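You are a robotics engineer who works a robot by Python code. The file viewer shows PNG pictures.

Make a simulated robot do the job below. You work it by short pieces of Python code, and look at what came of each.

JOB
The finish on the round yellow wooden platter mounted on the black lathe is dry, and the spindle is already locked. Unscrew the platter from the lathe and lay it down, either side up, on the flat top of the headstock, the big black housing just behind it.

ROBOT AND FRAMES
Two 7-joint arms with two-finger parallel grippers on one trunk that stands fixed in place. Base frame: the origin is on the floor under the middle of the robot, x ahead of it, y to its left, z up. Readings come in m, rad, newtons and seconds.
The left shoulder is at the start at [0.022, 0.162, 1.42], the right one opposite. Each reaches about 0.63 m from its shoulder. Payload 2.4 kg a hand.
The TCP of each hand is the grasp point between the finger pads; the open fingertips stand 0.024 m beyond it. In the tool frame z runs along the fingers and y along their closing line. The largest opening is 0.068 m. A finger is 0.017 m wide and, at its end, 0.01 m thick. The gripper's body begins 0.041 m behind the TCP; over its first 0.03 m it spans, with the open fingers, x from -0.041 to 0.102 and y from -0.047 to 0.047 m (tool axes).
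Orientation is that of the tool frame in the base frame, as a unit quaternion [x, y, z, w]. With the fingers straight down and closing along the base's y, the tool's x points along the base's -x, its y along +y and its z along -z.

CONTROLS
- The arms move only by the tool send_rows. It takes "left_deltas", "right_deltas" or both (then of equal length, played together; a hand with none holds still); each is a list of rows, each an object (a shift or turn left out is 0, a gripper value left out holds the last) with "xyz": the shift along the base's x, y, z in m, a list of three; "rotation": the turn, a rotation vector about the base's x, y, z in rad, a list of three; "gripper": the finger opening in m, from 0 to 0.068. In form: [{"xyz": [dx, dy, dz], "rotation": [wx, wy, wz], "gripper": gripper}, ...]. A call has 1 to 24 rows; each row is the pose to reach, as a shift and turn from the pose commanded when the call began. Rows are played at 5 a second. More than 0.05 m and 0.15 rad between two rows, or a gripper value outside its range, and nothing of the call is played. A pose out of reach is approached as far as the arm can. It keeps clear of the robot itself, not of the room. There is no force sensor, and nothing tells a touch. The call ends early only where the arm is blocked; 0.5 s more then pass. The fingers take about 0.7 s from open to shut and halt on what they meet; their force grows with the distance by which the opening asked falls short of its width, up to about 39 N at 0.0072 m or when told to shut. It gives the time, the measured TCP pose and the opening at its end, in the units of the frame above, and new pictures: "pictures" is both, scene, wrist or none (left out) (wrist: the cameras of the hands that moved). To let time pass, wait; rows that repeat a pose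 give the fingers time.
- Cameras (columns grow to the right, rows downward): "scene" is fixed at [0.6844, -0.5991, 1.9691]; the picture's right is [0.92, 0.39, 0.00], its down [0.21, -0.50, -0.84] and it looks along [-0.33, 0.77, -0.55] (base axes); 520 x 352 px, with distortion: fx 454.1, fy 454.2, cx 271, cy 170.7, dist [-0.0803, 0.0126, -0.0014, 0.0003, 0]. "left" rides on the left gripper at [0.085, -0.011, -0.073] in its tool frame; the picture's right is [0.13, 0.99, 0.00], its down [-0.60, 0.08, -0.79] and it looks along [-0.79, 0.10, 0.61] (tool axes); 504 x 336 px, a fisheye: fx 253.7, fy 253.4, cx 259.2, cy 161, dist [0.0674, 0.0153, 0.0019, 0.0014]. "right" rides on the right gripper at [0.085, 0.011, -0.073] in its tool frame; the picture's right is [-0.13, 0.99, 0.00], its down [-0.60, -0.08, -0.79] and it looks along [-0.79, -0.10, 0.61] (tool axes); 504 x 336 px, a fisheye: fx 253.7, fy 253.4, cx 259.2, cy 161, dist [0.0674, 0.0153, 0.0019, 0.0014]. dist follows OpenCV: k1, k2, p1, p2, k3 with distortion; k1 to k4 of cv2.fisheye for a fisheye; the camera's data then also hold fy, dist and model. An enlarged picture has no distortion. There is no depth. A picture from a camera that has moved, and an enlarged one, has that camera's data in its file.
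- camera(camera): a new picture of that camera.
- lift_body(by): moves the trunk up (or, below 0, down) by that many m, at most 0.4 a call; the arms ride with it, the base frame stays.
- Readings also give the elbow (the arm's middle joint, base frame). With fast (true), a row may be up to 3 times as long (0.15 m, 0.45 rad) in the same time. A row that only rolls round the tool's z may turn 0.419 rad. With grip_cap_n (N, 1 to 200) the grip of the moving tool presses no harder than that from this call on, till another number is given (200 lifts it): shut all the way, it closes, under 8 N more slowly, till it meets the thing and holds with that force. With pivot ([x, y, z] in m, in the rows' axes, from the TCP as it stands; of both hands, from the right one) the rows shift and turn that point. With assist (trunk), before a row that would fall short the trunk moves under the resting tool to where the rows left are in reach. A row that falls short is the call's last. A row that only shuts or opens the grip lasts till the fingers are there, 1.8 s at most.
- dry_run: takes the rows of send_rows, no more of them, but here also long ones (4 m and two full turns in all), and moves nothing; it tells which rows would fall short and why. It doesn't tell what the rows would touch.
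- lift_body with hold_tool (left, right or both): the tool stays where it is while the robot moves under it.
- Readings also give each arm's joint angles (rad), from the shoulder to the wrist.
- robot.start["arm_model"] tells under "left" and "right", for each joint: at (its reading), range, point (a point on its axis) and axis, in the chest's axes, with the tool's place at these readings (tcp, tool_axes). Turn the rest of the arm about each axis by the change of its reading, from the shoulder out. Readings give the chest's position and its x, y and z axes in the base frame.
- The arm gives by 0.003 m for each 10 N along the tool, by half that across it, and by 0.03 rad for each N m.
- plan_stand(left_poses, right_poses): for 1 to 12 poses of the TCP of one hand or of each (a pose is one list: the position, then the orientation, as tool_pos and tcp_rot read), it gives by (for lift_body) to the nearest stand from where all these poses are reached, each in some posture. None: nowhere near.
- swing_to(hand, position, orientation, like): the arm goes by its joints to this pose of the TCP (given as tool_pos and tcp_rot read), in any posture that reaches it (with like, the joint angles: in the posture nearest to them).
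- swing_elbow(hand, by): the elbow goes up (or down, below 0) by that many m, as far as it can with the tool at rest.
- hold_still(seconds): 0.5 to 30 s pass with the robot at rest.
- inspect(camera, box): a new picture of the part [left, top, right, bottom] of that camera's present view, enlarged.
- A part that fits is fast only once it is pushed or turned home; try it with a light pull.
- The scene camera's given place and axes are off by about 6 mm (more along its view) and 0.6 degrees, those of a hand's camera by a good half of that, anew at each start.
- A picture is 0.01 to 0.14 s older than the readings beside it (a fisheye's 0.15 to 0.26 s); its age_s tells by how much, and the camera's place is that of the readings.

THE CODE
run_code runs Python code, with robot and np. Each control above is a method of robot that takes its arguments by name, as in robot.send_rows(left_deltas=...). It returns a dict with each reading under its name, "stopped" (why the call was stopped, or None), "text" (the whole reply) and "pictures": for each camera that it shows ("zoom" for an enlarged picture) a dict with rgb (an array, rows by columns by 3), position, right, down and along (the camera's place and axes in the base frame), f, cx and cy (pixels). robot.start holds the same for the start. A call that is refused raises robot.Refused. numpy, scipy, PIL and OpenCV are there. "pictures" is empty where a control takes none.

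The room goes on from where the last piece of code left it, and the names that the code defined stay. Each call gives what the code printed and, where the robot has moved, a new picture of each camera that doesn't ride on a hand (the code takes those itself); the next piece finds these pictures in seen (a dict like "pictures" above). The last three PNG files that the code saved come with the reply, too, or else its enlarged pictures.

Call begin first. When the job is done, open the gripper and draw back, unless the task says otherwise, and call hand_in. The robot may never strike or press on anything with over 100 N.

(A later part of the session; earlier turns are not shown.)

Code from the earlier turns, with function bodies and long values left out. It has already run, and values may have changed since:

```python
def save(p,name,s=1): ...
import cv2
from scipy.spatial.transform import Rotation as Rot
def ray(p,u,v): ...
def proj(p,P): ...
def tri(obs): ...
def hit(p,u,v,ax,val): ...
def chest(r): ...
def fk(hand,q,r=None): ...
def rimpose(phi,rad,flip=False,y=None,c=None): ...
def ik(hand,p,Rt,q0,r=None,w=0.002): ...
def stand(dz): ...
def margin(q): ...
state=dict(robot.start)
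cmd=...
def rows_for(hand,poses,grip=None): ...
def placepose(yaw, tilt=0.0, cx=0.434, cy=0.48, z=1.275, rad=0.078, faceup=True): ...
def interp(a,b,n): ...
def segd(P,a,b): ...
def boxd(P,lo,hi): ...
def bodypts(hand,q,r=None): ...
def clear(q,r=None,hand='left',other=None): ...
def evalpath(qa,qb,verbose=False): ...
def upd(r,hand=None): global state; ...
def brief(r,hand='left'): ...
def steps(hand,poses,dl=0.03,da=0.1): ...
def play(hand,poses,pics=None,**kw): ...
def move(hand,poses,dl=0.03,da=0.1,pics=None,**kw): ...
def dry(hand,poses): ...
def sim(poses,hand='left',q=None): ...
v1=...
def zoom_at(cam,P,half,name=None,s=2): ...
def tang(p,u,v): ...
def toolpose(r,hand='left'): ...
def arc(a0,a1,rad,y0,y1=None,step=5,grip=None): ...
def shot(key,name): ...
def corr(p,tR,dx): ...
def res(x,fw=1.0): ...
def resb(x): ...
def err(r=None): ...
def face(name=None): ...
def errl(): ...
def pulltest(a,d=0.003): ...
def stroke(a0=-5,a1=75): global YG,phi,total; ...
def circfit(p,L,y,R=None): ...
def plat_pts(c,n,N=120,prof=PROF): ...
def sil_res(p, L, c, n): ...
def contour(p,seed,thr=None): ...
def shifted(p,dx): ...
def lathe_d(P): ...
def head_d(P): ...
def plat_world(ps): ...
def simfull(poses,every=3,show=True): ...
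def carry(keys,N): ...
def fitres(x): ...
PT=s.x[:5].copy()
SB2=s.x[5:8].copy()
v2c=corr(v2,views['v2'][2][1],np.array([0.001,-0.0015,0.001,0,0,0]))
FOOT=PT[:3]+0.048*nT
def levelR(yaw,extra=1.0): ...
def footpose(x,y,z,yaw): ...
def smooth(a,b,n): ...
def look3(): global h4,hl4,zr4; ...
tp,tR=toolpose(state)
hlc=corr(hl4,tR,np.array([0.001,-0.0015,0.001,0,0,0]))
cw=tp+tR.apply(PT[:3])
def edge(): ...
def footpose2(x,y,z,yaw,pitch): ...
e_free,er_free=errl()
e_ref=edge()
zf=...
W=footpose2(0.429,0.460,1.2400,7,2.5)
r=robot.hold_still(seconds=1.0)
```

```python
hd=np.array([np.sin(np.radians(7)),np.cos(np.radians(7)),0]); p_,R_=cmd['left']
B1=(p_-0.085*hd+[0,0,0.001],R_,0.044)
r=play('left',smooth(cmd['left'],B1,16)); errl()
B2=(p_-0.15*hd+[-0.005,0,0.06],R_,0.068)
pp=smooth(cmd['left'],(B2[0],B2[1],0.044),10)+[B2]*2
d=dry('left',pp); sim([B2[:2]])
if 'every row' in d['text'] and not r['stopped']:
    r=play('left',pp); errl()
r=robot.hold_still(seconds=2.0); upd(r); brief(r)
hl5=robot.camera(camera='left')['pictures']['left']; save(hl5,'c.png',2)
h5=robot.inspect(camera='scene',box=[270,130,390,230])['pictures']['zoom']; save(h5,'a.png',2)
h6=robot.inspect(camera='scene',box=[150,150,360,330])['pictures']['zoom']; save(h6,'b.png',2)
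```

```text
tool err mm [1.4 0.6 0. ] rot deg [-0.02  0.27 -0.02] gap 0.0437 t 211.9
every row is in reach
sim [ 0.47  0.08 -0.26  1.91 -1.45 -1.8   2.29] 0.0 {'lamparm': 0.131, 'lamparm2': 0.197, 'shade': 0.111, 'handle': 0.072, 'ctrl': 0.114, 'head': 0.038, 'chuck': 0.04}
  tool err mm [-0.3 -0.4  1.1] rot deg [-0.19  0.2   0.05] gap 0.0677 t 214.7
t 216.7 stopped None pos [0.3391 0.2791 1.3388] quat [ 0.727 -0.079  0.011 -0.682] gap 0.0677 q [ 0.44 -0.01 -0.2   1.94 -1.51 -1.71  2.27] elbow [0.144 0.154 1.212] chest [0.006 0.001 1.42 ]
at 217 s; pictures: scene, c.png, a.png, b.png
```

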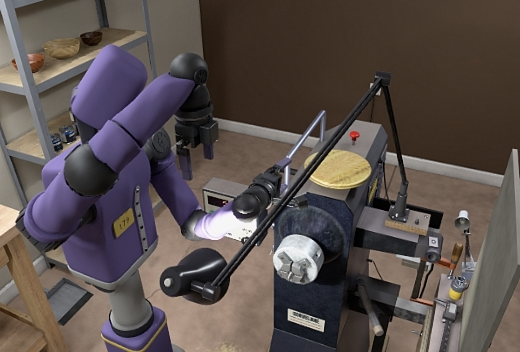

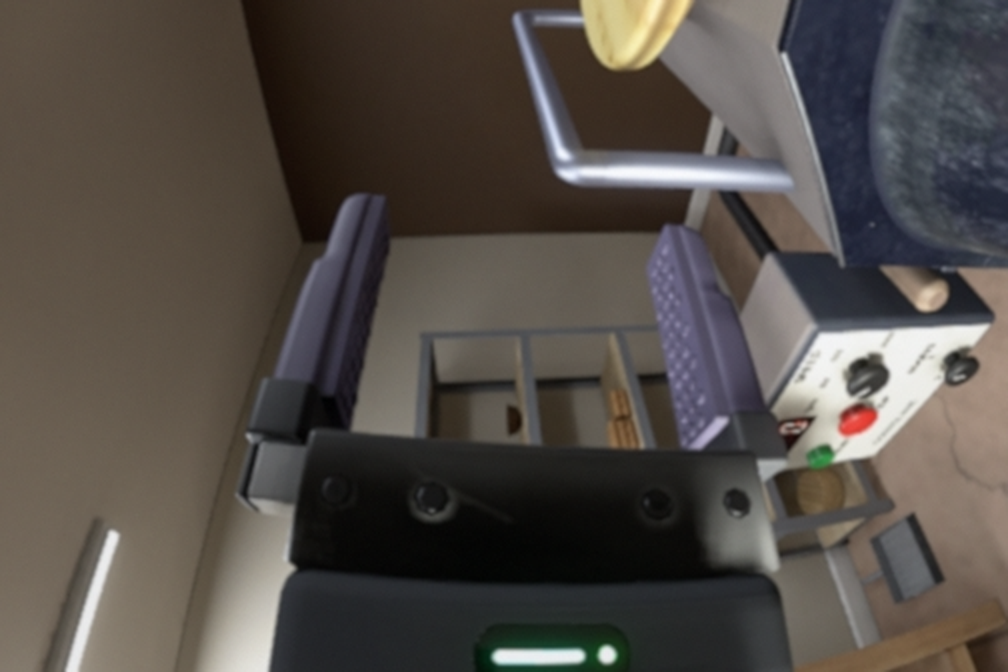

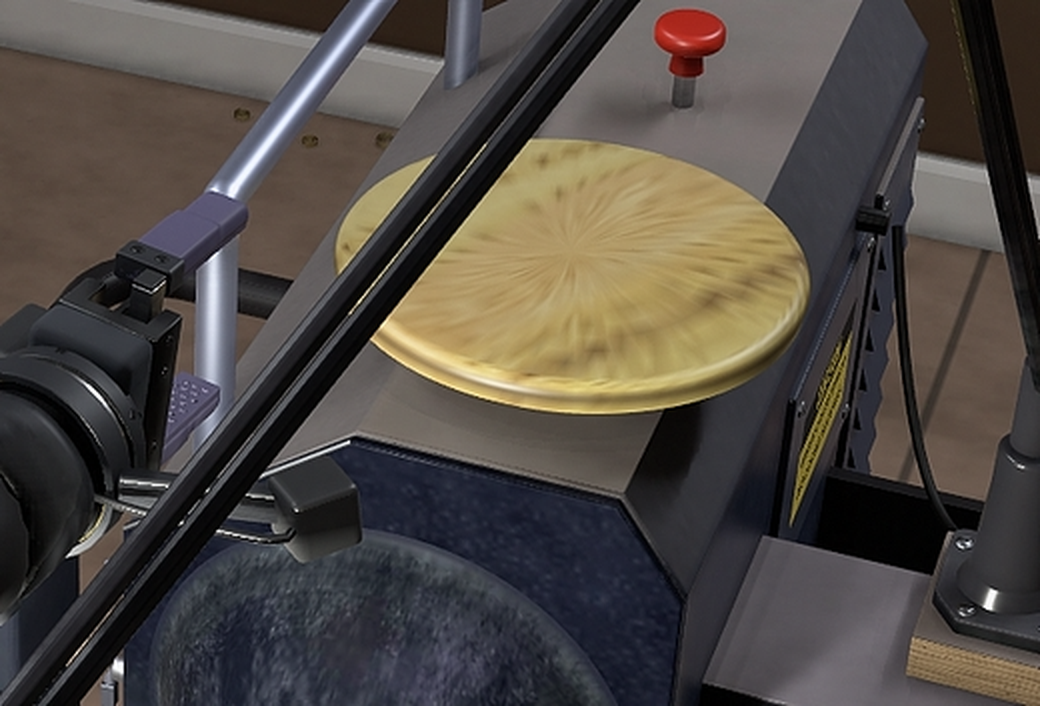

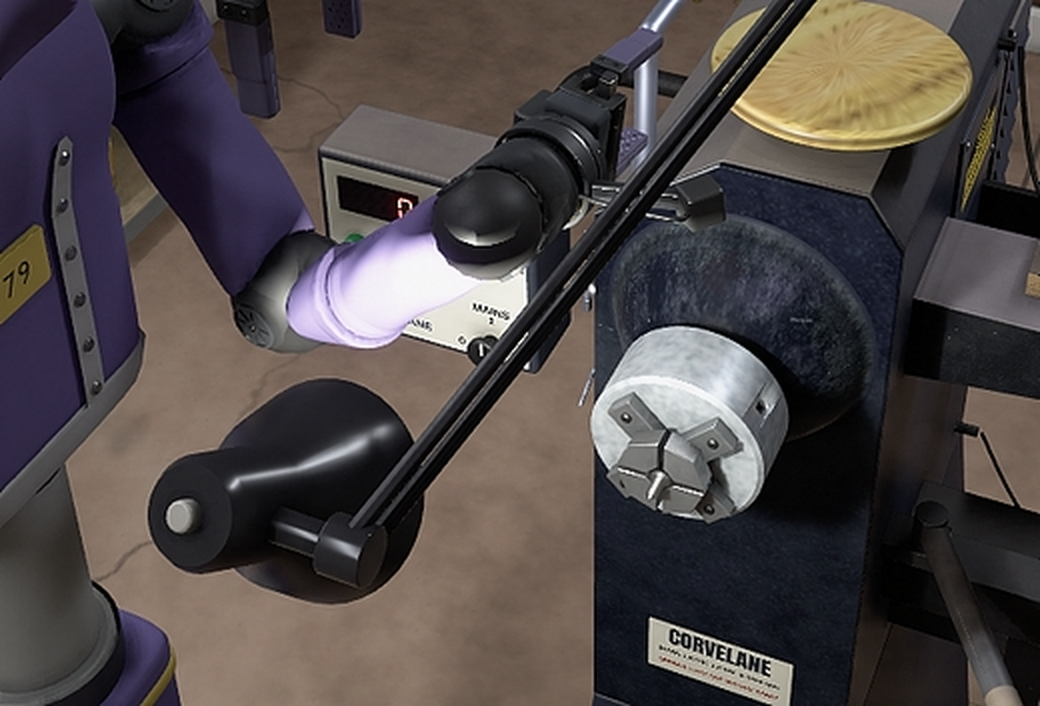

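```python
p_,R_=cmd['left']; B3=(p_+[-0.01,-0.005,0.06],R_,0.068)
d=dry('left',[B3]); sim([B3[:2]])
if 'every row' in d['text']: r=play('left',smooth(cmd['left'],B3,8))
r=robot.hold_still(seconds=4.0); upd(r); brief(r)
h7=robot.inspect(camera='scene',box=[270,130,390,230])['pictures']['zoom']; save(h7,'a.png',2)
g5=cv2.cvtColor(h5['rgb'],cv2.COLOR_RGB2GRAY)[60:215,270:420].astype(np.float32); g7=cv2.cvtColor(h7['rgb'],cv2.COLOR_RGB2GRAY)[60:215,270:420].astype(np.float32)
print('shift px',cv2.phaseCorrelate(g5,g7)); print('centre',hit(shifted(h7,SB2),568/2,253/2,2,1.289))
```

```text
every row is in reach
sim [ 0.6  -0.03 -0.2   2.01 -1.54 -1.73  2.03] 0.0 {'lamparm': 0.093, 'lamparm2': 0.195, 'shade': 0.11, 'handle': 0.11, 'ctrl': 0.159, 'head': 0.118, 'chuck': 0.102}
t 222.8 stopped None pos [0.3283 0.2727 1.3984] quat [ 0.727 -0.079  0.011 -0.682] gap 0.0677 q [ 0.59 -0.04 -0.2   2.04 -1.56 -1.73  2.01] elbow [0.173 0.149 1.233] chest [0.006 0.001 1.42 ]
shift px ((0.0046829276964786, -0.011497874022538213), 0.9996377232869467)
centre [0.4332 0.4629 1.289 ]
at 223 s; pictures: scene, a.png
```

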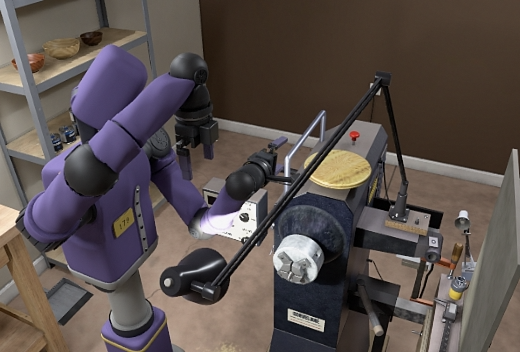

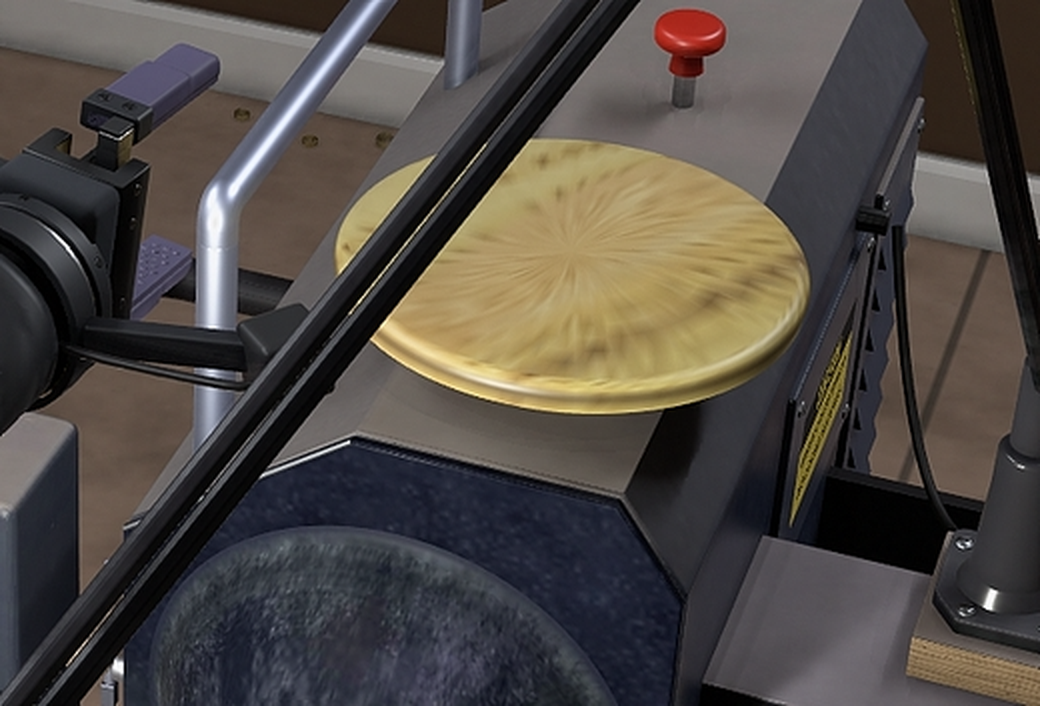

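Request:
hand_in()

```text
Handed in.
```

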